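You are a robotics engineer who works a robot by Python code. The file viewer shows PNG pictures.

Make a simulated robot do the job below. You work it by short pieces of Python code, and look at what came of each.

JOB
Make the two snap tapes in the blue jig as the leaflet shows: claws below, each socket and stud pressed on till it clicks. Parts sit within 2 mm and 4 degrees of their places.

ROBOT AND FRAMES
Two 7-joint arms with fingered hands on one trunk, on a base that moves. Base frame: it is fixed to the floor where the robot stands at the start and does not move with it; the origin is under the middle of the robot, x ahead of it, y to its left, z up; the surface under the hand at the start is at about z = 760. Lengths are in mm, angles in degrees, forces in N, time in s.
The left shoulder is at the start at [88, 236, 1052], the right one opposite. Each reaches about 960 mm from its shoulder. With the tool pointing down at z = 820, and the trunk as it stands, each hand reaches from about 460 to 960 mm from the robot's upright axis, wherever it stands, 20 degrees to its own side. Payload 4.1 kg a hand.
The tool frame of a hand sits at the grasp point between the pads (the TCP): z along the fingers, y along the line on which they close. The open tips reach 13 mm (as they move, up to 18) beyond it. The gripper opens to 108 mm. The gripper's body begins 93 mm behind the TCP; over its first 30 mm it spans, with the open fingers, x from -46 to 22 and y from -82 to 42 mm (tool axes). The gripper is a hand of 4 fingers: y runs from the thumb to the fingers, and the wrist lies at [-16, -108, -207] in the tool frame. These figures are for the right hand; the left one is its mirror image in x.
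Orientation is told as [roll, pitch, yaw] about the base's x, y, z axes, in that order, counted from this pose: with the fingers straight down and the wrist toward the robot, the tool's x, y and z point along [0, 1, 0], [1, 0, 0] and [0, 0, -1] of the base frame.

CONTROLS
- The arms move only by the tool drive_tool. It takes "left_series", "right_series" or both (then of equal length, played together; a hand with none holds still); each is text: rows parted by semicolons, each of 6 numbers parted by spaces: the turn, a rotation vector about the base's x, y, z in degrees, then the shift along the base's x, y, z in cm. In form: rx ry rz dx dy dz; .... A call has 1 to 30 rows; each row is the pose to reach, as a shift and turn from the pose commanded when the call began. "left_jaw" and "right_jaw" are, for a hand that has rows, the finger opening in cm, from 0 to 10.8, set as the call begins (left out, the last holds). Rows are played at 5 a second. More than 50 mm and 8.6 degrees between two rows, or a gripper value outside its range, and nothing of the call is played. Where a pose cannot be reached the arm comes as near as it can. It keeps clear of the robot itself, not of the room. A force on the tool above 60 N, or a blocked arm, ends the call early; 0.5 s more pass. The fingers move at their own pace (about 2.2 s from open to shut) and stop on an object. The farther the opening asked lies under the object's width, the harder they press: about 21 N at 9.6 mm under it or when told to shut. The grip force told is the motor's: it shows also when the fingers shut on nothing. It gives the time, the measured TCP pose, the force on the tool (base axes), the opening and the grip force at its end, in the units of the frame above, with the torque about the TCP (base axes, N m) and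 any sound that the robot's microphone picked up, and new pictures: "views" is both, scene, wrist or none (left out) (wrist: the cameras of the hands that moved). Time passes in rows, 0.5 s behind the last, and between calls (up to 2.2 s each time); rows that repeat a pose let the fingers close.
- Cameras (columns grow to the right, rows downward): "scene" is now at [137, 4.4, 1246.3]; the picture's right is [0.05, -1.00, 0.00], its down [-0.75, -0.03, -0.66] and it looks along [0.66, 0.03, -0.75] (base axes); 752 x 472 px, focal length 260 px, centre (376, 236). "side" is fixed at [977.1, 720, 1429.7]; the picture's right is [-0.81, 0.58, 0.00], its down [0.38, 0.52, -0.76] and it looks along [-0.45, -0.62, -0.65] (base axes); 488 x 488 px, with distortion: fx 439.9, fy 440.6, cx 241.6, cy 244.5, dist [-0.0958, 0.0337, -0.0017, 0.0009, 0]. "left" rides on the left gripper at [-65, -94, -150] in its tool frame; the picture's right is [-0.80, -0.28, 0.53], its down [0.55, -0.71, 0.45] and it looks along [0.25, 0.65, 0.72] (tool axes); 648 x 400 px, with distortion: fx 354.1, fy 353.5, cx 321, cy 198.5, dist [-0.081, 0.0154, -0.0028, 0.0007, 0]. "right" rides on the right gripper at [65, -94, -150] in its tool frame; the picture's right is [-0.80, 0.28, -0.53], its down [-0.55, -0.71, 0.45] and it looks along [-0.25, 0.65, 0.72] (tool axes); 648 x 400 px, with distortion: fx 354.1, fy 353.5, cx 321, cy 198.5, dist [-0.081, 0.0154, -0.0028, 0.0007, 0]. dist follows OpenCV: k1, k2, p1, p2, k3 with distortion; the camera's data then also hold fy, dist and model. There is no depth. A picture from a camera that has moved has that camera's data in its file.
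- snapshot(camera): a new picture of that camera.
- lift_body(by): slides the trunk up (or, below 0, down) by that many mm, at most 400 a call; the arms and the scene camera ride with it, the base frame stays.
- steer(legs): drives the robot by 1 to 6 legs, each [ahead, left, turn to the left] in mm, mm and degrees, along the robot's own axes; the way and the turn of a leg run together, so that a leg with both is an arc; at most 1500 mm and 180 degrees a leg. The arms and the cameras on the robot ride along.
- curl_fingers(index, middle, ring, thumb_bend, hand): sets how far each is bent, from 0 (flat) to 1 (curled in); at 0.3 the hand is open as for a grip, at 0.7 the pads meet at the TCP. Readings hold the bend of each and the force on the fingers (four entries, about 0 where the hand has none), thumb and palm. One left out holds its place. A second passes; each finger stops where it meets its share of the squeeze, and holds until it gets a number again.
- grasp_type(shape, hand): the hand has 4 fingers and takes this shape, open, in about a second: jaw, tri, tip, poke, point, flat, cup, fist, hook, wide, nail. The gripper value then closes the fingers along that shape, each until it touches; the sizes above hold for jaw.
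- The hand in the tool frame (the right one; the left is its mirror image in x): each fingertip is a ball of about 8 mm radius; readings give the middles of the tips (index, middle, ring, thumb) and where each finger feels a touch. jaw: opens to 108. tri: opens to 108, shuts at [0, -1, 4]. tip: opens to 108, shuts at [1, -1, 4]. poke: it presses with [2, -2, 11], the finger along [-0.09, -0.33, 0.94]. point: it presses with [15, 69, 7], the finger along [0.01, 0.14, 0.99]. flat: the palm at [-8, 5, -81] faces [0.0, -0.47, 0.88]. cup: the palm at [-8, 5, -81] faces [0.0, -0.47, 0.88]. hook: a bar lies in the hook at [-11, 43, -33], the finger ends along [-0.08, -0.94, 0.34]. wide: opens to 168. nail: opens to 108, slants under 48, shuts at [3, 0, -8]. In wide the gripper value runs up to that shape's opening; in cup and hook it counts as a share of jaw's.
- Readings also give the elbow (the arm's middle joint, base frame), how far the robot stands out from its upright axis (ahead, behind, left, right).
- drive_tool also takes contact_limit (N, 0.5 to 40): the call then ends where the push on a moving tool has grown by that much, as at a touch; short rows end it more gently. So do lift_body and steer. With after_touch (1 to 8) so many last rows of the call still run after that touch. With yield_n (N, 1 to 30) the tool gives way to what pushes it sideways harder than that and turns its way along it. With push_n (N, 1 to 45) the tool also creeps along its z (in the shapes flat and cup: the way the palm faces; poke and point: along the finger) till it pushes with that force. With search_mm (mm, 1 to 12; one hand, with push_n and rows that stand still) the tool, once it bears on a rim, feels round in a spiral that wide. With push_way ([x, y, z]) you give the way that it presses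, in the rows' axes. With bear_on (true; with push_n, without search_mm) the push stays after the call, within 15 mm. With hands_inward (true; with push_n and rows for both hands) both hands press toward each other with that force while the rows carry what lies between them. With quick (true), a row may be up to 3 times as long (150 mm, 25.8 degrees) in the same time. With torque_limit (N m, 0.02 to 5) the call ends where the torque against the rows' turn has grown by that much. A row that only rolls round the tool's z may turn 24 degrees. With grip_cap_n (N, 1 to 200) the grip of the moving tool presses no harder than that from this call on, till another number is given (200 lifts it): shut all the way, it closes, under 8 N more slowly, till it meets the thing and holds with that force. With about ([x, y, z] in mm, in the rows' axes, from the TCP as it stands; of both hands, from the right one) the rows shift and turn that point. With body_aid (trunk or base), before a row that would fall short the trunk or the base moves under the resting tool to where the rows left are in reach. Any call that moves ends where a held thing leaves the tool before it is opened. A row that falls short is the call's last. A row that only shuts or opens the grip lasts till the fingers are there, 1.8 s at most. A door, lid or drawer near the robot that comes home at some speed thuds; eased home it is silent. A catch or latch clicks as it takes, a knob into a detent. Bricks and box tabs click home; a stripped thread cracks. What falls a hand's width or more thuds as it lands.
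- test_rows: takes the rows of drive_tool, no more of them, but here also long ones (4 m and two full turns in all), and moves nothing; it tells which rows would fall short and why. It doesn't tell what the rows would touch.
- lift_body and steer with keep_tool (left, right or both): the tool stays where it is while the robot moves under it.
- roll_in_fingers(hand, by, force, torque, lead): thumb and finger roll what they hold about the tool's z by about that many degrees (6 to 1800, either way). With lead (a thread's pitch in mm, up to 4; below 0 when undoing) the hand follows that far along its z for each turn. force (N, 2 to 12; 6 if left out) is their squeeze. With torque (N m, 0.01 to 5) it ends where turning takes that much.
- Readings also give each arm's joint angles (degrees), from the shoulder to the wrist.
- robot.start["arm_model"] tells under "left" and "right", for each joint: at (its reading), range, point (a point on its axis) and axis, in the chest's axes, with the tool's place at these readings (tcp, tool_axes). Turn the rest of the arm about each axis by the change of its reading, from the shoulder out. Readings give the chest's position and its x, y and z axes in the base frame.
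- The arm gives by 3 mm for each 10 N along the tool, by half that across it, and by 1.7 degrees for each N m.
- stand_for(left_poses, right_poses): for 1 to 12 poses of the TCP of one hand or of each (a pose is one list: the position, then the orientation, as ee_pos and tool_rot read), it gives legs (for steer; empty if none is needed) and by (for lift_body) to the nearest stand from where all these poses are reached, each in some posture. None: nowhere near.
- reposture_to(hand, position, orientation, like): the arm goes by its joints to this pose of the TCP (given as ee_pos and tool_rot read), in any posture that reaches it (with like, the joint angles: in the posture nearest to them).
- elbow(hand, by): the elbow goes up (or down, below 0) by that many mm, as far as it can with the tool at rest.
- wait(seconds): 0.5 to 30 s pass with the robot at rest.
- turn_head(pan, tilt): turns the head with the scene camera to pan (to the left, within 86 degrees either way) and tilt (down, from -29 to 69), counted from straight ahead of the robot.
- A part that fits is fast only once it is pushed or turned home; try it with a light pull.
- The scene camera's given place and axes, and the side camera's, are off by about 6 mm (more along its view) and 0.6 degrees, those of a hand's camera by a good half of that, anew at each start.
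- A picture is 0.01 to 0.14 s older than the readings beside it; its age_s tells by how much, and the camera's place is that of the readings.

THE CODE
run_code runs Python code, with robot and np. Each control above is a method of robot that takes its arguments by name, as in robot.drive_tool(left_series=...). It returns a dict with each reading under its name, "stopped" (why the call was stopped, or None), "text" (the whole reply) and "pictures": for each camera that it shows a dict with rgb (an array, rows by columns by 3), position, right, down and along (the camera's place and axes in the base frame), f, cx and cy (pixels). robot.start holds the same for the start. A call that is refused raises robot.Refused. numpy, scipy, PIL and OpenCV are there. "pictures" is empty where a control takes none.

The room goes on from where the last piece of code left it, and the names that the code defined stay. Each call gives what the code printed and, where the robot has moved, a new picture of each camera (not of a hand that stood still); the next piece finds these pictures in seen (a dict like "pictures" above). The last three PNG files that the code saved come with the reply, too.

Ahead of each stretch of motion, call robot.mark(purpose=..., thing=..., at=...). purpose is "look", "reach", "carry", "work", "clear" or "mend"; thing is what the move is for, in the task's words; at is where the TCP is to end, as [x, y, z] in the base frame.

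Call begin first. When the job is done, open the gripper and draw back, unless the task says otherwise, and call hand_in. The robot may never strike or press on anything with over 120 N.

Request:
begin()

```text
The code runs in /workdir/runs/start0.
t: 0.0
left_ee_pos: [586.7, 332.1, 1029.2]
left_tool_rot: [0.0, 0.0, 0.0]
left_ft_force: [-0.3, 0.3, -0.8]
left_wrist_torque: [0.0, 0.0, 0.0]
left_gripper_width: 107.6
left_finger_force: 0.1
left_shape: jaw
left_bend: [0.3, 0.3, 0.3, 0.3]
left_finger forces: [0.1, 0.0, 0.1, 0.0, 0.0, 0.0]
left_fingertips: [[-8.9, 61.4, 4.5], [9.9, 61.8, 3.5], [28.1, 61.7, 0.6], [7.3, -61.2, 2.3]]
left_joint angles: [55.7, 73.9, -21.1, 125.9, 73.2, -97.9, 55.8]
left_elbow: [285.4, 567.6, 1049.2]
right_ee_pos: [607.3, -167.0, 1025.6]
right_tool_rot: [0.0, 0.1, 0.0]
right_ft_force: [0.2, -0.7, -0.4]
right_wrist_torque: [-0.04, 0.02, -0.02]
right_gripper_width: 107.8
right_finger_force: 0.0
right_shape: jaw
right_bend: [0.3, 0.3, 0.3, 0.3]
right_finger forces: [0.0, 0.0, 0.1, 0.0, 0.0, 0.1]
right_fingertips: [[9.0, 60.3, 4.4], [-10.2, 61.4, 3.9], [-28.5, 61.8, -0.4], [-7.4, -61.2, 2.5]]
right_joint angles: [80.7, 59.4, -41.1, 103.8, -110.6, 98.5, -125.4]
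right_elbow: [390.0, -470.3, 1111.6]
trunk travel left (down, up): [-550.0, 390.0]
robot x, y, heading: [0.4, 3.8, 0.0]
stands out: [689.0, 289.0, 646.0, 552.0]
chest position: [3.0, 0.4, 1043.2]
chest axes: [[1.0, 0.0, -0.004], [0.0, 1.0, -0.0005], [0.004, 0.0005, 1.0]]
head pan, tilt: [2.6, 48.7]
at 0 s; pictures: scene, right, left, side
```

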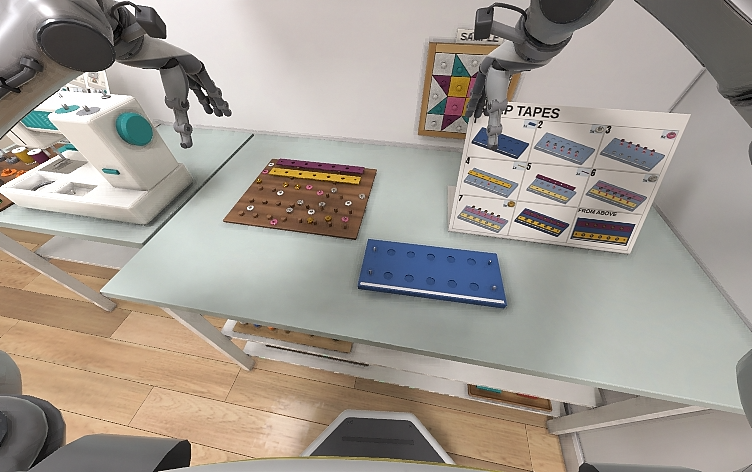

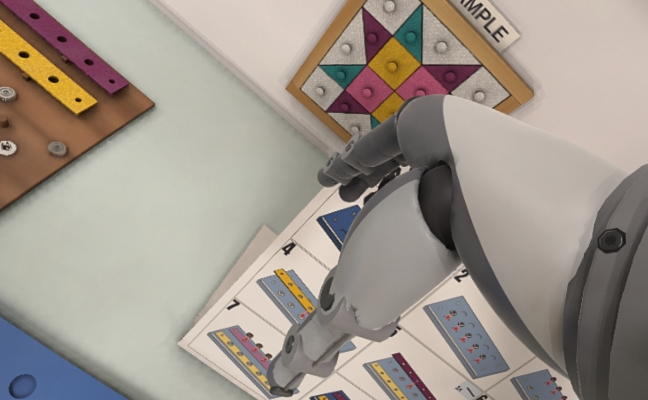

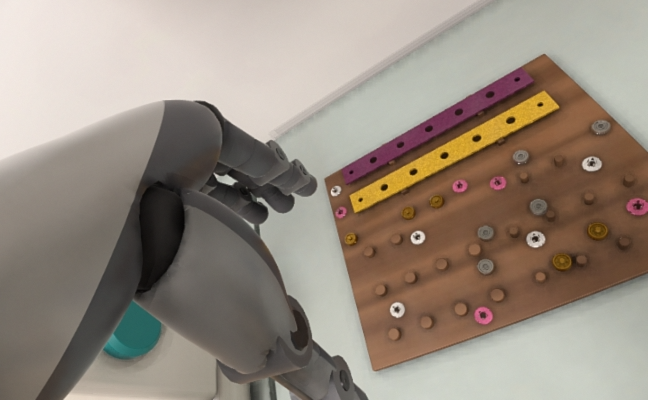

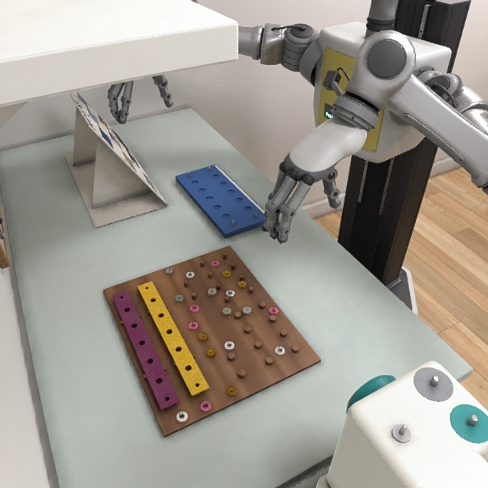

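```python
import cv2, os, json
from PIL import Image
print(os.getcwd(), os.listdir('.'))
print(robot.start.keys())
P=robot.start['pictures']
for k,v in P.items():
    print(k,{a:(b if a!='rgb' else b.shape) for a,b in v.items()})
def crop(img,box,s,name):
    x0,y0,x1,y1=box
    c=img[y0:y1,x0:x1]
    c=cv2.resize(c,None,fx=s,fy=s,interpolation=cv2.INTER_CUBIC)
    Image.fromarray(c).save(name)
crop(P['scene']['rgb'],(440,90,700,265),5,'a.png')
crop(P['scene']['rgb'],(210,145,390,250),7,'b.png')
crop(P['left']['rgb'],(315,45,648,380),3.5,'c.png')
print(robot.start['arm_model'])
```

```text
/workdir/runs/start0 ['now.json', '.link', '.new', '.mark', '.shown', 'printed.txt', 'pics']
dict_keys(['stopped', 'text', 't', 'left_ee_pos', 'left_tool_rot', 'left_ft_force', 'left_wrist_torque', 'left_gripper_width', 'left_finger_force', 'left_shape', 'left_bend', 'left_finger forces', 'left_fingertips', 'left_joint angles', 'left_elbow', 'right_ee_pos', 'right_tool_rot', 'right_ft_force', 'right_wrist_torque', 'right_gripper_width', 'right_finger_force', 'right_shape', 'right_bend', 'right_finger forces', 'right_fingertips', 'right_joint angles', 'right_elbow', 'trunk travel left (down, up)', 'robot x, y, heading', 'stands out', 'chest position', 'chest axes', 'head pan, tilt', 'pictures', 'arm_model'])
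scene {'position': array([ 137. ,    4.4, 1246.3]), 'right': array([ 4.52e-02, -9.99e-01,  4.00e-04]), 'down': array([-0.7535, -0.0343, -0.6566]), 'along': array([ 0.6559,  0.0294, -0.7543]), 'f': 259.5, 'cx': 376.0, 'cy': 236.0, 'age_s': 0.028, 'rgb': (472, 752, 3)}
right {'position': array([ 514.8, -102.8, 1177.2]), 'right': array([ 0.2841, -0.7983,  0.5309]), 'down': array([-0.7063, -0.5488, -0.447 ]), 'along': array([ 0.6483, -0.248 , -0.7198]), 'f': 354.1, 'cx': 321.0, 'cy': 198.5, 'fy': 353.5, 'dist': array([-0.081 ,  0.0154, -0.0028,  0.0007,  0.    ]), 'model': 'radial', 'age_s': 0.046, 'rgb': (400, 648, 3)}
left {'position': array([ 494.2,  267.5, 1178.8]), 'right': array([-0.2844, -0.7977, -0.5317]), 'down': array([-0.7063,  0.5493, -0.4463]), 'along': array([ 0.6482,  0.2486, -0.7197]), 'f': 354.1, 'cx': 321.0, 'cy': 198.5, 'fy': 353.5, 'dist': array([-0.081 ,  0.0154, -0.0028,  0.0007,  0.    ]), 'model': 'radial', 'age_s': 0.042, 'rgb': (400, 648, 3)}
side {'position': array([ 977.1,  720. , 1429.7]), 'right': array([-0.8123,  0.5833,  0.    ]), 'down': array([ 0.3768,  0.5248, -0.7633]), 'along': array([-0.4452, -0.62  , -0.646 ]), 'f': 439.9, 'cx': 241.6, 'cy': 244.5, 'fy': 440.6, 'dist': array([-0.0958,  0.0337, -0.0017,  0.0009,  0.    ]), 'model': 'radial', 'age_s': 0.051, 'rgb': (488, 488, 3)}
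{'left': {'at': [55.73, 73.91, -21.1, 125.94, 73.22, -97.92, 55.76], 'range': [[-66.0, 170.0], [-23.0, 147.0], [-147.0, 147.0], [2.0, 144.0], [-164.0, 164.0], [-115.0, 115.0], [-172.0, 172.0]], 'point': [[65.8, 165.1, 0.7], [83.7, 235.9, 9.8], [135.8, 338.1, 4.6], [281.7, 565.1, 8.7], [345.5, 494.5, 64.4], [468.9, 347.2, 197.5], [502.3, 347.2, 153.8]], 'axis': [[0.0012, -0.9552, -0.296], [0.56, -0.2446, 0.7916], [-0.4536, -0.89, 0.0458], [0.4452, -0.2709, -0.8535], [-0.3588, 0.8194, -0.4472], [-0.657, -0.562, -0.5026], [-0.6074, -0.0005, 0.7944]], 'slides': [False, False, False, False, False, False, False], 'tcp': [578.5, 331.1, -8.7], 'tool_axes': [[0.0003, 1.0, 0.0009], [1.0, -0.0003, 0.007], [0.007, 0.0009, -1.0]]}, 'right': {'at': [80.73, 59.38, -41.08, 103.8, -110.63, 98.54, -125.39], 'range': [[-66.0, 170.0], [-23.0, 147.0], [-147.0, 147.0], [2.0, 144.0], [-164.0, 164.0], [-115.0, 115.0], [-172.0, 172.0]], 'point': [[65.8, -166.2, 0.5], [87.2, -234.4, 18.0], [171.1, -312.2, 28.0], [384.5, -472.7, 67.1], [449.6, -403.3, 122.8], [489.2, -184.6, 195.3], [522.5, -184.6, 151.6]], 'axis': [[-0.0012, -0.9555, 0.295], [-0.1572, -0.2911, -0.9437], [0.7308, -0.677, 0.0871], [-0.3974, -0.3183, 0.8607], [0.3645, 0.806, 0.4664], [-0.6481, 0.5792, -0.4944], [0.6071, 0.001, -0.7946]], 'slides': [False, False, False, False, False, False, False], 'tcp': [598.7, -168.2, -10.9], 'tool_axes': [[-0.0006, 1.0, 0.0008], [1.0, 0.0006, 0.0066], [0.0066, 0.0008, -1.0]]}}
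at 0 s; pictures: a.png, b.png, c.png
```

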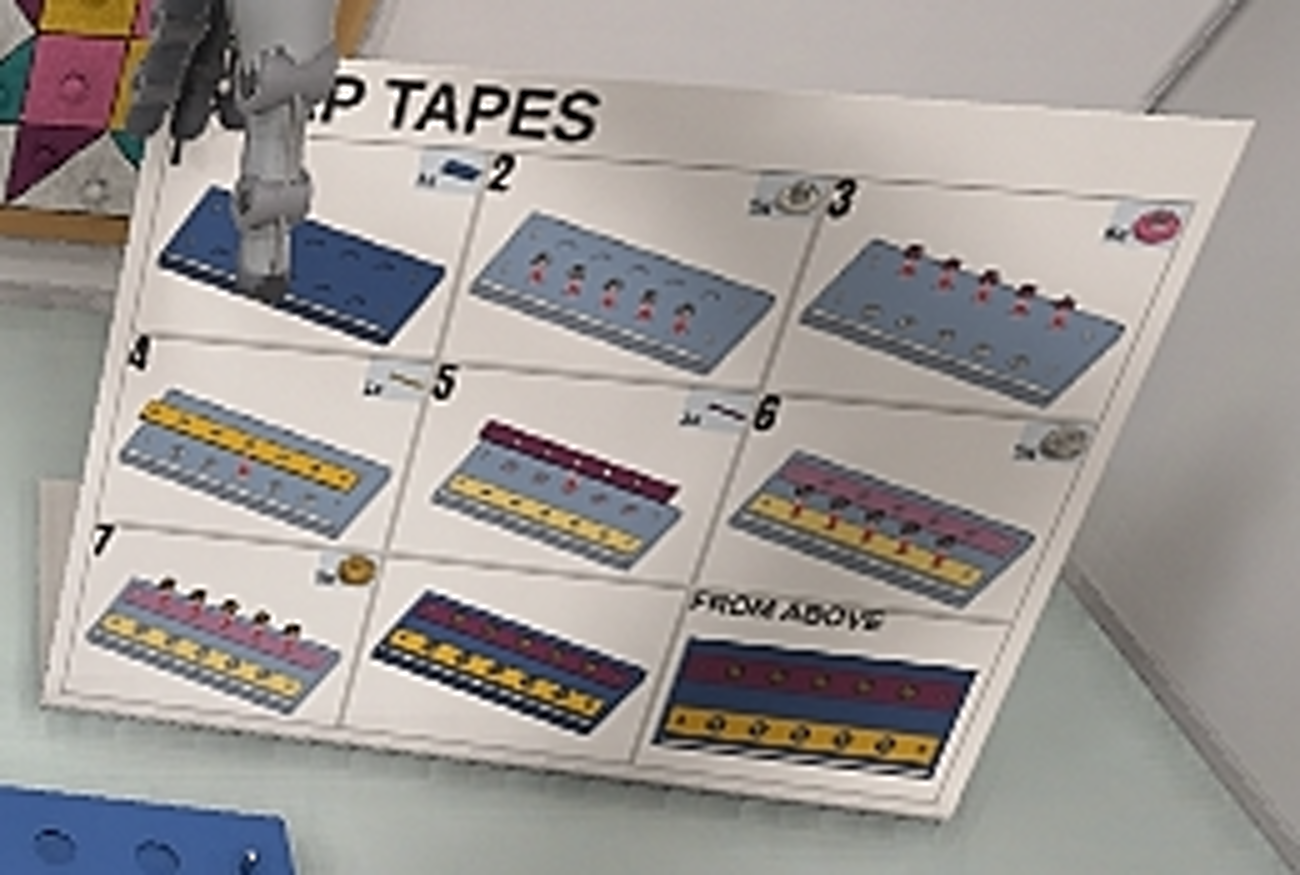

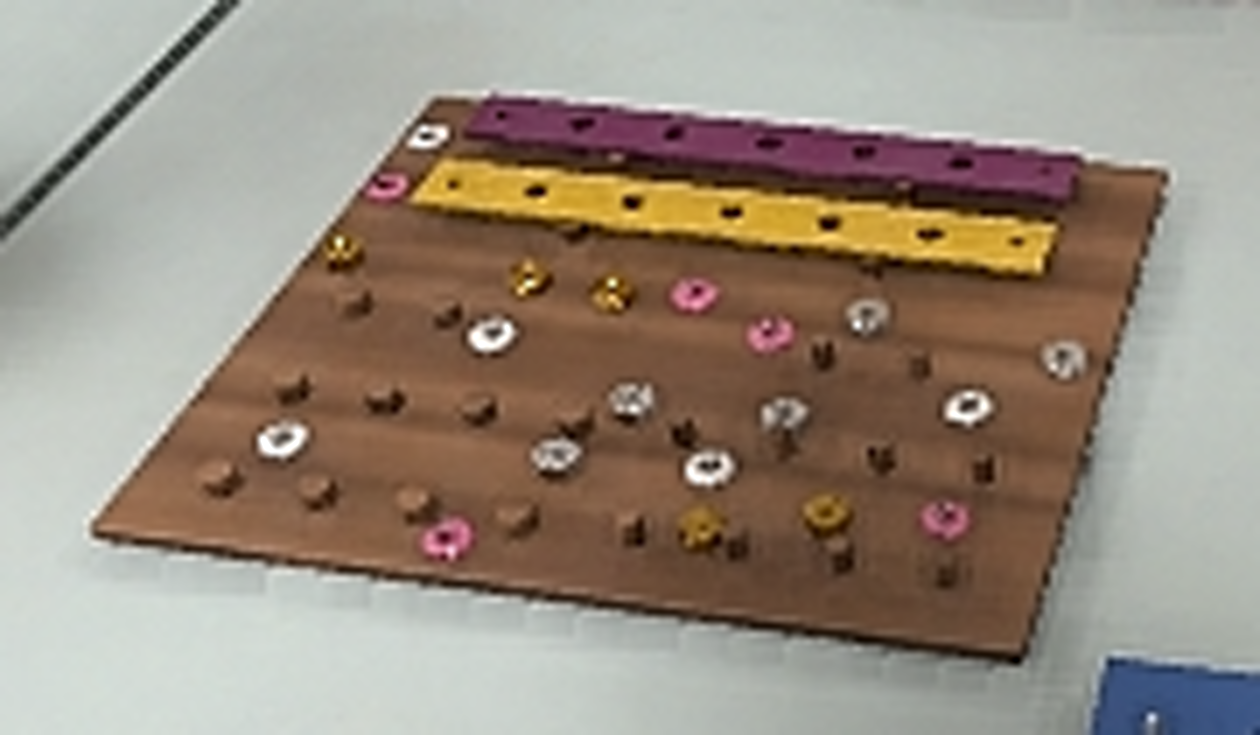

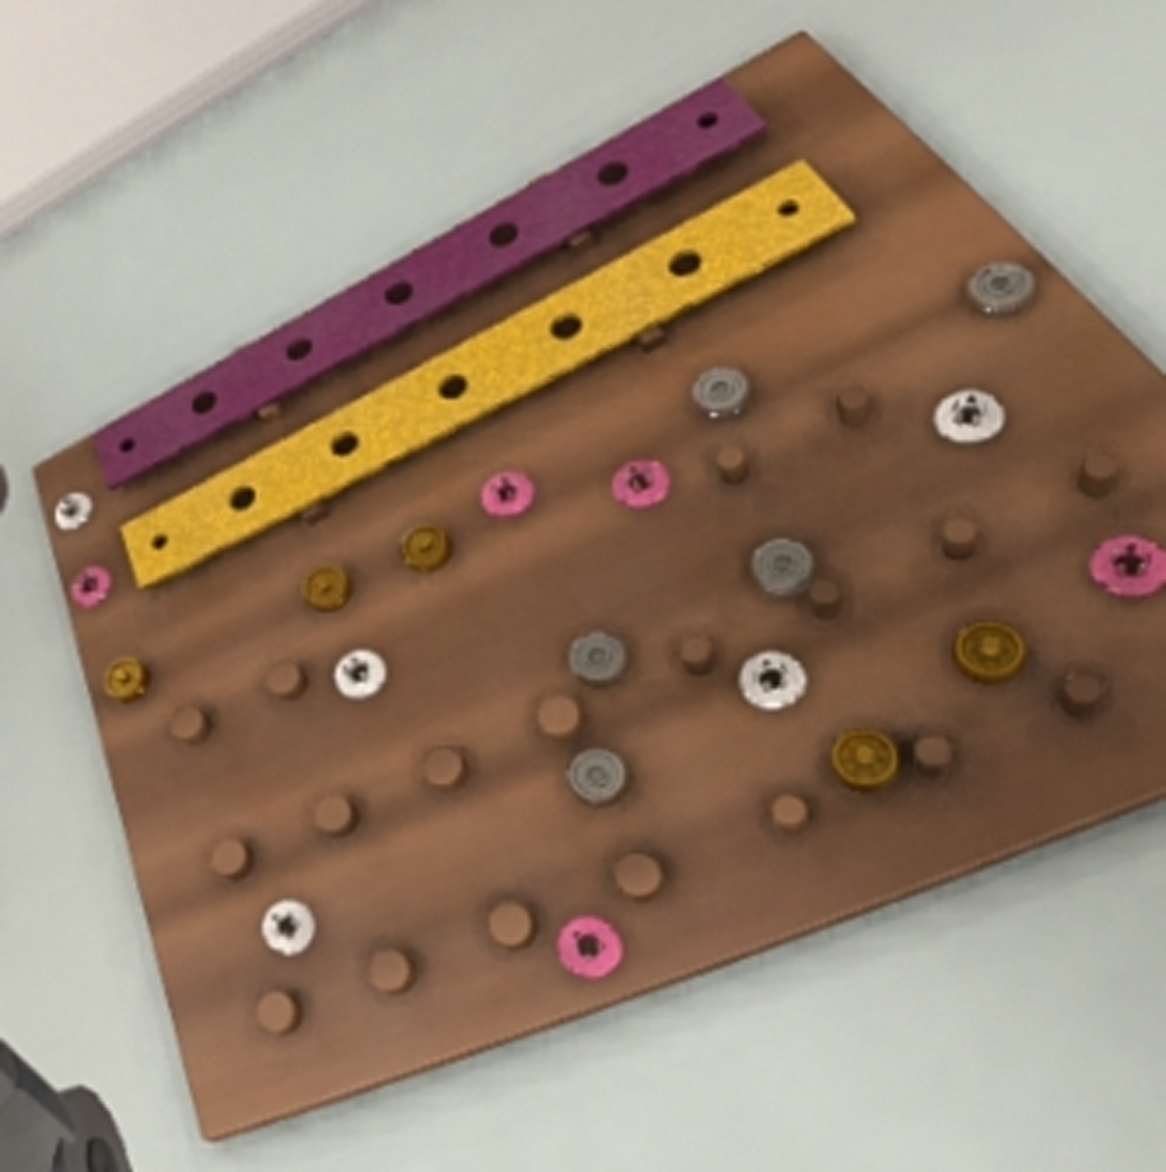

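```python
crop(P['right']['rgb'],(170,190,600,400),3,'a.png')
crop(P['side']['rgb'],(90,230,330,445),5,'b.png')
crop(P['scene']['rgb'],(345,225,520,320),7,'c.png')
print(robot.start['text'])
print(os.listdir('pics'))
```

```text
t: 0.0
left_ee_pos: [586.7, 332.1, 1029.2]
left_tool_rot: [0.0, 0.0, 0.0]
left_ft_force: [-0.3, 0.3, -0.8]
left_wrist_torque: [0.0, 0.0, 0.0]
left_gripper_width: 107.6
left_finger_force: 0.1
left_shape: jaw
left_bend: [0.3, 0.3, 0.3, 0.3]
left_finger forces: [0.1, 0.0, 0.1, 0.0, 0.0, 0.0]
left_fingertips: [[-8.9, 61.4, 4.5], [9.9, 61.8, 3.5], [28.1, 61.7, 0.6], [7.3, -61.2, 2.3]]
left_joint angles: [55.7, 73.9, -21.1, 125.9, 73.2, -97.9, 55.8]
left_elbow: [285.4, 567.6, 1049.2]
right_ee_pos: [607.3, -167.0, 1025.6]
right_tool_rot: [0.0, 0.1, 0.0]
right_ft_force: [0.2, -0.7, -0.4]
right_wrist_torque: [-0.04, 0.02, -0.02]
right_gripper_width: 107.8
right_finger_force: 0.0
right_shape: jaw
right_bend: [0.3, 0.3, 0.3, 0.3]
right_finger forces: [0.0, 0.0, 0.1, 0.0, 0.0, 0.1]
right_fingertips: [[9.0, 60.3, 4.4], [-10.2, 61.4, 3.9], [-28.5, 61.8, -0.4], [-7.4, -61.2, 2.5]]
right_joint angles: [80.7, 59.4, -41.1, 103.8, -110.6, 98.5, -125.4]
right_elbow: [390.0, -470.3, 1111.6]
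trunk travel left (down, up): [-550.0, 390.0]
robot x, y, heading: [0.4, 3.8, 0.0]
stands out: [689.0, 289.0, 646.0, 552.0]
chest position: [3.0, 0.4, 1043.2]
chest axes: [[1.0, 0.0, -0.004], [0.0, 1.0, -0.0005], [0.004, 0.0005, 1.0]]
head pan, tilt: [2.6, 48.7]
['001_scene.png', '001_right.png', '000_scene.png', '000_left.json', '001_right.json', '000_left.png', '000_scene.json', '001_side.png', '001_side.json', '000_right.png', '001_left.png', '001_left.json', '000_side.json', '001_scene.json', '000_right.json', '000_side.png']
at 0 s; pictures: a.png, b.png, c.png
```

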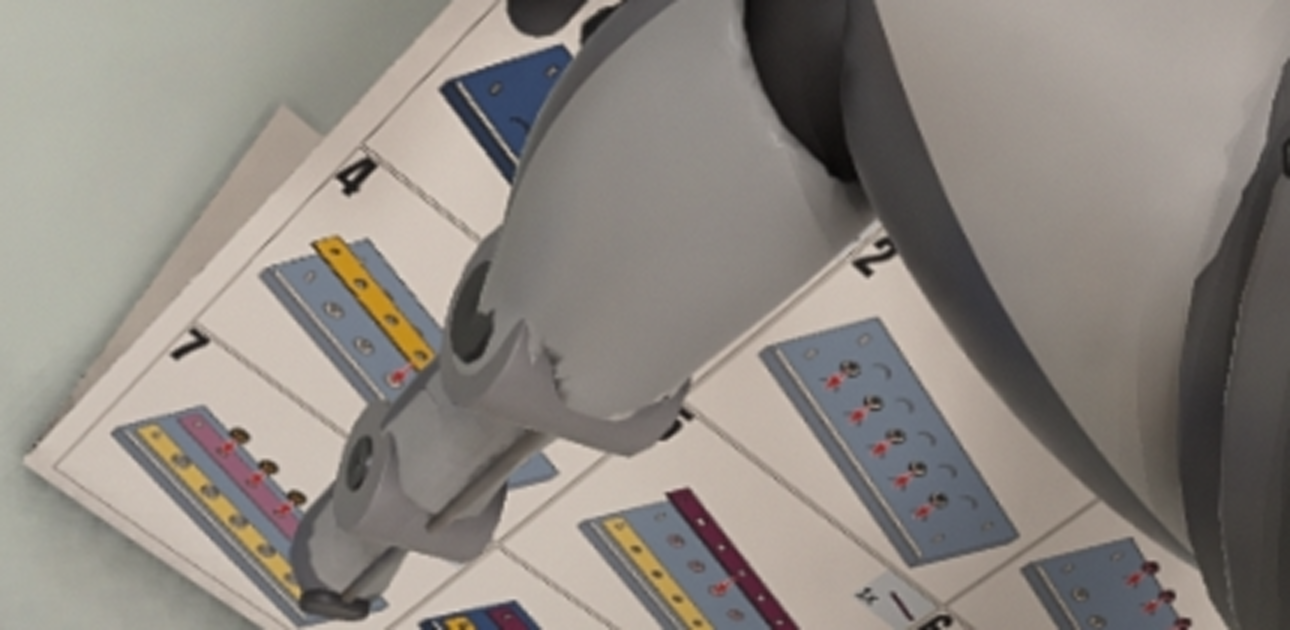

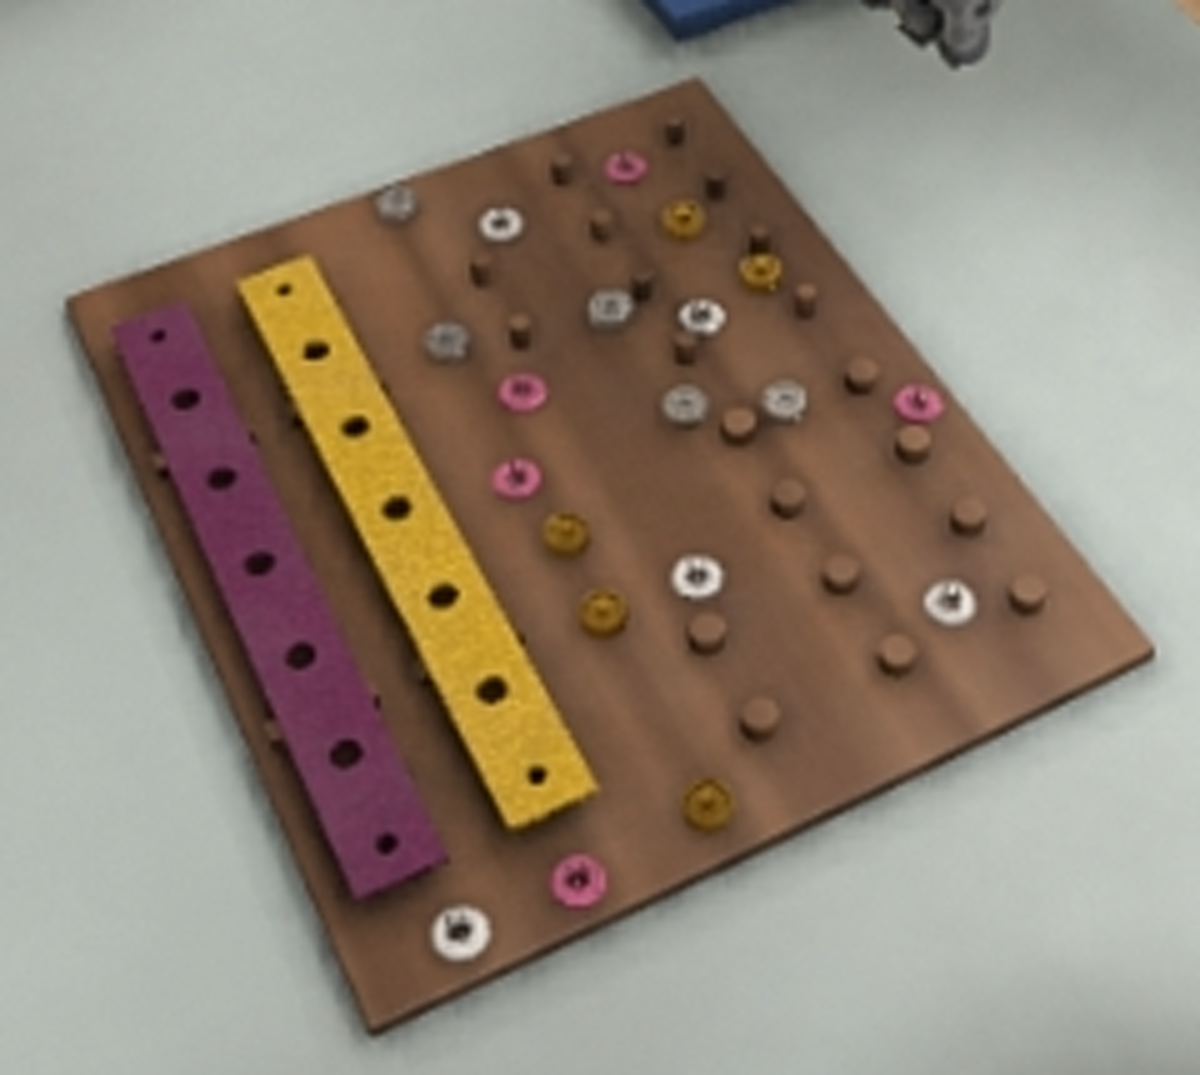

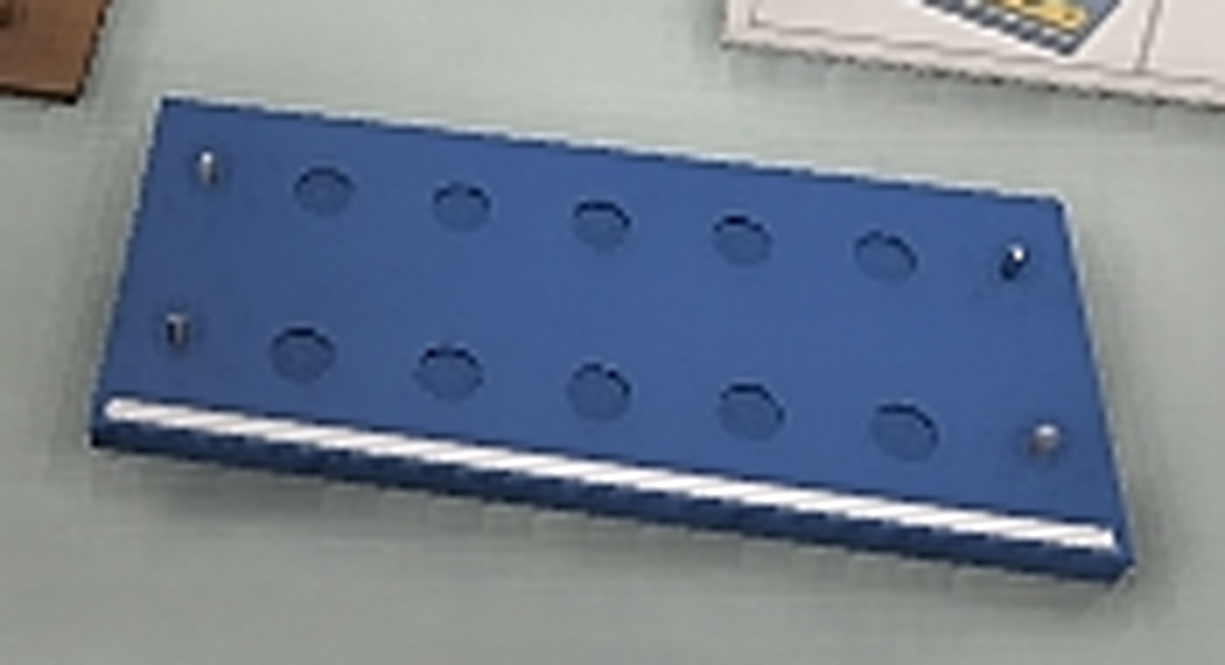

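```python
from scipy.optimize import least_squares
from scipy.spatial.transform import Rotation as Rot
np.set_printoptions(precision=1,suppress=True,linewidth=150)
def camK(c):
    K=np.array([[c['f'],0,c['cx']],[0,c.get('fy',c['f']),c['cy']],[0,0,1.]])
    d=np.array(c.get('dist',np.zeros(5)),float)
    return K,d
def camR(c):
    R=np.array([c['right'],c['down'],c['along']],float)
    u,s,vt=np.linalg.svd(R); return u@vt
def proj(c,X):
    X=np.atleast_2d(np.array(X,float)); K,d=camK(c)
    Xc=(X-c['position'])@camR(c).T
    x=Xc[:,0]/Xc[:,2]; y=Xc[:,1]/Xc[:,2]; r2=x*x+y*y
    k=1+d[0]*r2+d[1]*r2*r2+d[4]*r2**3
    xd=x*k+2*d[2]*x*y+d[3]*(r2+2*x*x); yd=y*k+d[2]*(r2+2*y*y)+2*d[3]*x*y
    return np.stack([K[0,0]*xd+K[0,2],K[1,1]*yd+K[1,2]],1)
def ray(c,uv):
    K,d=camK(c)
    uv=np.array(uv,float).reshape(-1,1,2)
    n=cv2.undistortPointsIter(uv,K,d,None,None,(3,50,1e-9)).reshape(-1,2)
    v=np.c_[n,np.ones(len(n))]@camR(c)
    return v/np.linalg.norm(v,axis=1)[:,None]
def onz(c,uv,z):
    v=ray(c,uv); t=(z-c['position'][2])/v[:,2]
    return c['position']+v*t[:,None]
def tri(obs):
    A=np.zeros((3,3));b=np.zeros(3)
    for c,uv in obs:
        v=ray(c,uv)[0]; M=np.eye(3)-np.outer(v,v); A+=M;b+=M@c['position']
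    X=np.linalg.solve(A,b)
    return X,[np.round(proj(c,X)[0]-uv,1) for c,uv in obs]
def U(p,box,s): return np.array([(p[0]+.5)/s-.5+box[0],(p[1]+.5)/s-.5+box[1]])
# name: scene crop, left crop, side crop
raw={
'W1':((428,135),(72,510),(461,932)),
'W2':((492,335),(360,673),(697,577)),
'W3':((282,440),(288,927),(950,602)),
'W4':((708,467),(772,680),(701,316)),
'W5':((968,407),(969,416),(500,224)),
'P1':((387,186),(90,585),(579,880)),
'P2':((694,294),(507,493),(517,478)),
'P3':((770,332),(640,483),(522,392)),
'P4':((447,538),(590,947),(918,402)),
'P5':((945,518),(1130,566),(625,167)),
'S1':((632,400),(597,657),(684,404)),
'S2':((556,453),(597,775),(784,399)),
'S3':((785,413),(782,566),(610,307)),
'S4':((867,315),(720,390),(446,340)),
'S5':((1064,357),(1000,286),(396,203)),
'G1':((341,249),(125,678),(708,804)),
'G2':((530,276),(326,587),(603,612)),
'G3':((612,292),(425,547),(565,533)),
'G4':((702,526),(864,757),(760,269)),
'G5':((826,512),(989,649),(683,217)),
'Y0':((453,184),(159,541),(537,775)),
'Y1':((536,191),(242,498),(492,689)),
'Y2':((632,202),(344,443),(443,596)),
'Y3':((731,212),(452,386),(397,508)),
'Y4':((829,223),(566,326),(355,427)),
'Y5':((931,234),(684,263),(316,350)),
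'Y6':((1017,241),(788,208),(284,289)),
'V0':((501,116),(127,445),(387,844)),
'V1':((582,124),(204,402),(346,753)),
'V2':((674,133),(298,349),(300,656)),
'V3':((768,143),(398,293),(259,563)),
'V4':((864,152),(503,234),(222,478)),
'V5':((961,163),(612,173),(186,399)),
'V6':((1046,171),(707,121),(158,335)),
'C0':((92,527),(207,1138),(1154,650)),
'C1':((1168,174),(805,32),(67,300)),
'C2':((436,98),(34,467),(372,1027)),
}
obs0={}
for k,(a,b,c) in raw.items():
    o={'scene':U(a,(210,145),7),'left':U(b,(315,45),3.5),'side':U(c,(90,230),5)}
    obs0[k]=o
    X,r=tri([(P[n],o[n]) for n in o]); print(k,X,r)
jraw=[(323,190),(461,206),(601,223),(742,240),(885,256),(302,354),(449,372),(599,392),(750,411),(905,431)]
for p in jraw: print(onz(P['scene'],U(p,(345,225),7),775))
crop(P['side']['rgb'],(165,155,285,245),9,'a.png')
```

```text
W1 [851.3 378.6 770.6] [array([-0.5, -1.7]), array([3. , 2.4]), array([-0.5,  1. ])]
W2 [709.5 306.5 769.9] [array([-0.2, -1.4]), array([2.6, 2.5]), array([-0.4,  0.9])]
W3 [641.6 369.7 770.4] [array([-0.6, -1.2]), array([3. , 1.7]), array([-0.4,  1. ])]
W4 [633.7 199.8 770.9] [array([ 0.3, -1.2]), array([2.1, 2.5]), array([-0.1,  0.7])]
W5 [672.9 104.3 770.9] [array([ 0.6, -1.3]), array([1.3, 3.4]), array([-0.2,  0.5])]
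P1 [810.5 384.8 770.5] [array([-0.6, -1.7]), array([3.2, 2.3]), array([-0.6,  1. ])]
P2 [739.4 228.6 770.7] [array([ 0.1, -1.5]), array([2.4, 3. ]), array([-0.4,  0.8])]
P3 [715.  191.7 770.6] [array([ 0.2, -1.3]), array([1.9, 2.8]), array([-0.4,  0.6])]
P4 [590.9 288.2 771. ] [array([-0.2, -0.9]), array([2.5, 1.9]), array([-0.3,  0.8])]
P5 [609.7 105.7 771.3] [array([ 0.5, -1. ]), array([1.3, 2.8]), array([-0.1,  0.5])]
S1 [667.7 237.2 773.6] [array([-0. , -1.3]), array([2.6, 2.4]), array([-0.2,  0.9])]
S2 [634.5 258.4 774.3] [array([-0.1, -1. ]), array([2.3, 1.8]), array([-0.2,  0.8])]
S3 [662.5 175.6 773.3] [array([ 0.1, -1.1]), array([2.1, 2.3]), array([-0.2,  0.7])]
S4 [726.6 152.4 773.1] [array([ 0.5, -1.7]), array([2. , 3.6]), array([-0.2,  0.7])]
S5 [703.7  68.5 772.7] [array([ 0.7, -1.6]), array([1.1, 3.9]), array([-0.1,  0.5])]
G1 [760.5 387.1 772.3] [array([-0.5, -1.5]), array([2.8, 2.2]), array([-0.5,  0.9])]
G2 [746.7 300.7 771.8] [array([-0.2, -1.5]), array([2.7, 2.4]), array([-0.4,  0.9])]
G3 [738.5 262.8 771.5] [array([ 0.1, -1.6]), array([2.6, 2.7]), array([-0.1,  1. ])]
G4 [599.8 194.2 773.5] [array([ 0.3, -1.2]), array([2.2, 2.7]), array([-0.1,  0.8])]
G5 [608.4 149.5 774. ] [array([ 0.4, -1.1]), array([1.7, 3. ]), array([-0.1,  0.6])]
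Y0 [802.9 348.6 778.6] [array([-0.2, -1.9]), array([2.9, 2.8]), array([-0.2,  1.1])]
Y1 [798.  310.4 778.9] [array([-0.2, -1.7]), array([2.8, 2.6]), array([-0.3,  1. ])]
Y2 [792.4 266.  778.9] [array([-0. , -1.8]), array([2.6, 3.1]), array([-0.4,  0.9])]
Y3 [786.6 221.1 779.1] [array([ 0.1, -1.7]), array([2.5, 3.2]), array([-0.4,  0.8])]
Y4 [780.5 176.7 779.1] [array([ 0.3, -1.7]), array([2. , 3.6]), array([-0.3,  0.6])]
Y5 [774.5 131.9 779.4] [array([ 0.3, -1.7]), array([2. , 3.8]), array([-0.4,  0.6])]
Y6 [769.6  94.3 780.1] [array([ 0.4, -1.6]), array([1.6, 3.5]), array([-0.2,  0.5])]
V0 [856.6 342.3 778.9] [array([-0.1, -1.9]), array([2.7, 3. ]), array([-0.2,  1. ])]
V1 [851.7 303.9 778.9] [array([-0.2, -1.9]), array([2.9, 2.9]), array([-0.4,  1. ])]
V2 [846.3 259.6 778.9] [array([-0. , -1.9]), array([2.6, 3.1]), array([-0.3,  0.9])]
V3 [840.1 214.8 779.2] [array([ 0.2, -1.9]), array([2.5, 3.3]), array([-0.2,  0.9])]
V4 [834.1 170.1 779.5] [array([ 0.2, -1.8]), array([2.2, 3.7]), array([-0.4,  0.6])]
V5 [828.4 125.3 779.2] [array([ 0.4, -1.9]), array([2., 4.]), array([-0.3,  0.6])]
V6 [823.4  87.2 779.3] [array([ 0.3, -1.8]), array([2.2, 3.7]), array([-0.4,  0.6])]
C0 [594.  426.2 766.7] [array([-1.1, -0.8]), array([2.6, 1.2]), array([-0.8,  0.7])]
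C1 [843.2  32.8 766.2] [array([ 0.6, -1.9]), array([1.2, 4.5]), array([-0.3,  0.3])]
C2 [889.8 388.2 766.2] [array([-0.5, -1.9]), array([3.1, 2.9]), array([-0.7,  0.9])]
[[500.8 -13.  775. ]]
[[496.3 -57.8 775. ]]
[[ 491.4 -102.5  775. ]]
[[ 486.7 -146.9  775. ]]
[[ 482.5 -191.4  775. ]]
[[437.6  -7.1 775. ]]
[[433.3 -51.6 775. ]]
[[428.3 -96.1 775. ]]
[[ 423.8 -140.3  775. ]]
[[ 419.1 -185.   775. ]]
at 0 s; pictures: a.png
```

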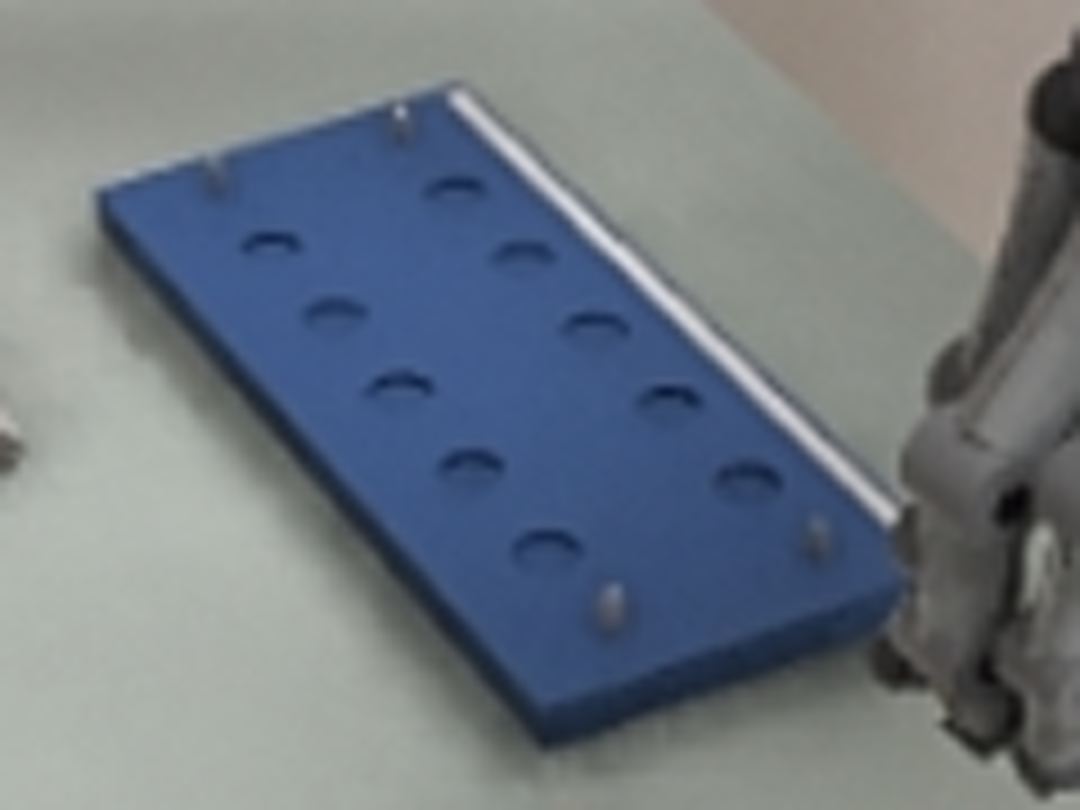

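```python
jside=[(548,550),(472,468),(399,388),(335,315),(272,247),(748,483),(669,403),(595,328),(524,257),(455,192)]
jn=['F1','F2','F3','F4','F5','N1','N2','N3','N4','N5']
for n,a,b in zip(jn,jraw,jside):
    o={'scene':U(a,(345,225),7),'side':U(b,(165,155),9)}; obs0[n]=o
    print(n,*tri([(P[k],o[k]) for k in o]))
pegs_raw=[((222,478),(278,1011),(1027,593)),((318,490),(391,969),(967,515)),((415,502),(510,923),(912,443)),((516,517),(637,873),(862,375)),
((632,524),(789,811),(805,297)),((737,540),(933,750),(759,236)),((842,551),(1081,688),(715,182)),((946,566),(1240,625),(675,128)),
((293,386),(229,857),(897,653)),((385,397),(334,812),(841,574)),((479,408),(443,765),(787,496)),((576,420),(558,714),(738,424)),
((684,428),(695,650),(685,343)),((786,440),(822,594),(642,282)),((881,453),(958,535),(600,222)),((984,463),(1099,470),(562,165)),
((356,300),(189,720),(760,717)),((449,311),(285,677),(706,631)),((823,349),(731,461),(519,326)),((919,360),(853,403),(482,266))]
pegs=[]
for a,b,c in pegs_raw:
    X,r=tri([(P['scene'],U(a,(210,145),7)),(P['side'],U(c,(90,230),5))]+([(P['left'],U(b,(315,45),3.5))] if b[0]<1200 else []))
    pegs.append(X); print(X,r)
pegs=np.array(pegs)
print('wheel',tri([(P['scene'],(134,129)),(P['left'],(133,331))]))
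for pose in [[851,379,775,0,0,0],[437,-7,785,0,0,0],[419,-185,785,0,0,0],[419,-185,785,0,0,-30],[437,-7,785,0,0,-30],[482,-191,785,0,0,-6]]:
    d=(np.array(pose[:3])-robot.start['left_ee_pos'])/10
    r=robot.test_rows(left_series=f"0 0 {pose[5]} {d[0]:.1f} {d[1]:.1f} {d[2]:.1f}")
    print(pose,r['text'])
```

```text
F1 [497.7 -13.9 780.7] [array([ 0.5, -0.4]), array([0.5, 0.3])]
F2 [493.4 -58.4 780.7] [array([ 0.6, -0.5]), array([0.6, 0.4])]
F3 [ 489. -103.  781.] [array([ 0.8, -0.7]), array([0.7, 0.5])]
F4 [ 484.  -146.8  781.1] [array([ 0.7, -0.6]), array([0.6, 0.5])]
F5 [ 479.8 -190.6  781. ] [array([ 0.7, -0.6]), array([0.5, 0.5])]
N1 [434.6  -7.7 780.9] [array([ 0.4, -0.3]), array([0.3, 0.2])]
N2 [430.2 -51.8 781.5] [array([ 0.5, -0.4]), array([0.4, 0.3])]
N3 [425.5 -96.  781.6] [array([ 0.6, -0.5]), array([0.5, 0.3])]
N4 [ 421.1 -139.8  781.9] [array([ 0.7, -0.6]), array([0.6, 0.4])]
N5 [ 417.1 -184.4  781.1] [array([ 0.8, -0.7]), array([0.6, 0.5])]
[617.7 383.9 772.3] [array([-1. , -1.1]), array([-0.6,  1. ]), array([3.4, 1.6])]
[612.4 344.1 772.8] [array([-0.6, -1.1]), array([-0.3,  1. ]), array([3.1, 1.7])]
[607.4 304.8 773.2] [array([-0.3, -1.1]), array([-0.3,  0.9]), array([2.8, 2.1])]
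[601.8 265.1 772.9] [array([-0.1, -1.2]), array([-0.5,  0.9]), array([2.8, 2.9])]
[596.2 219.7 776.2] [array([-0.1, -1. ]), array([-0.4,  0.7]), array([2.6, 2.4])]
[590.8 179.4 776.1] [array([ 0.2, -1.2]), array([-0.5,  0.7]), array([2.6, 3.4])]
[586.3 140.2 776. ] [array([ 0.3, -1. ]), array([-0.6,  0.4]), array([1.7, 3.4])]
[578.5 101.5 775.7] [array([ 0.3, -0.3]), array([0.4, 0.2])]
[672.3 376.9 772.3] [array([-1. , -1.5]), array([-0.6,  1.3]), array([4., 2.])]
[667.4 337.3 772. ] [array([-0.6, -1.4]), array([-0.7,  1.1]), array([3.3, 2.6])]
[662.1 297.4 772.7] [array([-0.3, -1.5]), array([-0.4,  1.1]), array([3.3, 2.6])]
[656.9 257.4 772.8] [array([-0.2, -1.5]), array([-0.6,  1.1]), array([3.4, 3. ])]
[650.9 212.4 775.9] [array([ 0. , -1.5]), array([-0.5,  1. ]), array([3.1, 3.3])]
[646.  172.6 775.2] [array([-0.1, -1.3]), array([-0.7,  0.8]), array([3.2, 3.2])]
[640.2 133.5 775.9] [array([ 0.5, -1.4]), array([-0.1,  0.8]), array([2.2, 3.4])]
[634.9  93.7 776.8] [array([ 0.4, -1.3]), array([-0.3,  0.5]), array([1.8, 3.5])]
[727.4 369.8 772.6] [array([-0.7, -1.7]), array([-0.8,  1.1]), array([3.6, 2.7])]
[722.  329.3 772.2] [array([-0.8, -1.6]), array([-0.8,  1.2]), array([3.8, 2.4])]
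[700.  166.1 776.4] [array([ 0.3, -1.6]), array([-0.2,  0.9]), array([2.5, 3.2])]
[694.8 126.6 776. ] [array([ 0.4, -1.5]), array([-0.3,  0.6]), array([2. , 3.4])]
wheel (array([683.4, 585.2, 962.6]), [array([-2.6, -1. ]), array([ 4.3, -1.8])])
[851, 379, 775, 0, 0, 0] every row is in reach
left fingertips at the last pose, as now bent (base frame): [[911.0, 370.0, 772.0], [912.0, 389.0, 772.0], [912.0, 407.0, 776.0], [789.0, 386.0, 774.0]]
[437, -7, 785, 0, 0, 0] left hand would fall short: row 1 (row 1: joint 4, 6 at its end (1 is at the shoulder); short by 258.0 mm and 0.0 degrees; another posture of the arm reaches the last pose; with body_aid the robot looks for a place from which the rows are in reach)
left fingertips at the last pose, as now bent (base frame): [[497.0, -16.0, 782.0], [498.0, 3.0, 782.0], [498.0, 21.0, 786.0], [375.0, 0.0, 784.0]]
[419, -185, 785, 0, 0, 0] every row is in reach
left fingertips at the last pose, as now bent (base frame): [[479.0, -194.0, 782.0], [480.0, -175.0, 782.0], [480.0, -157.0, 786.0], [357.0, -178.0, 784.0]]
[419, -185, 785, 0, 0, -30] every row is in reach
left fingertips at the last pose, as now bent (base frame): [[466.0, -224.0, 782.0], [476.0, -208.0, 782.0], [485.0, -192.0, 786.0], [368.0, -149.0, 784.0]]
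[437, -7, 785, 0, 0, -30] left hand would fall short: row 1 (row 1: joint 3, 4 at its end (1 is at the shoulder); short by 210.0 mm and 14.0 degrees; another posture of the arm reaches the last pose; with body_aid the robot looks for a place from which the rows are in reach)
left fingertips at the last pose, as now bent (base frame): [[484.0, -46.0, 782.0], [494.0, -30.0, 782.0], [503.0, -14.0, 786.0], [386.0, 29.0, 784.0]]
[482, -191, 785, 0, 0, -6] every row is in reach
left fingertips at the last pose, as now bent (base frame): [[540.0, -207.0, 782.0], [543.0, -188.0, 782.0], [545.0, -170.0, 786.0], [421.0, -178.0, 784.0]]
at 0 s; pictures: scene, side
```

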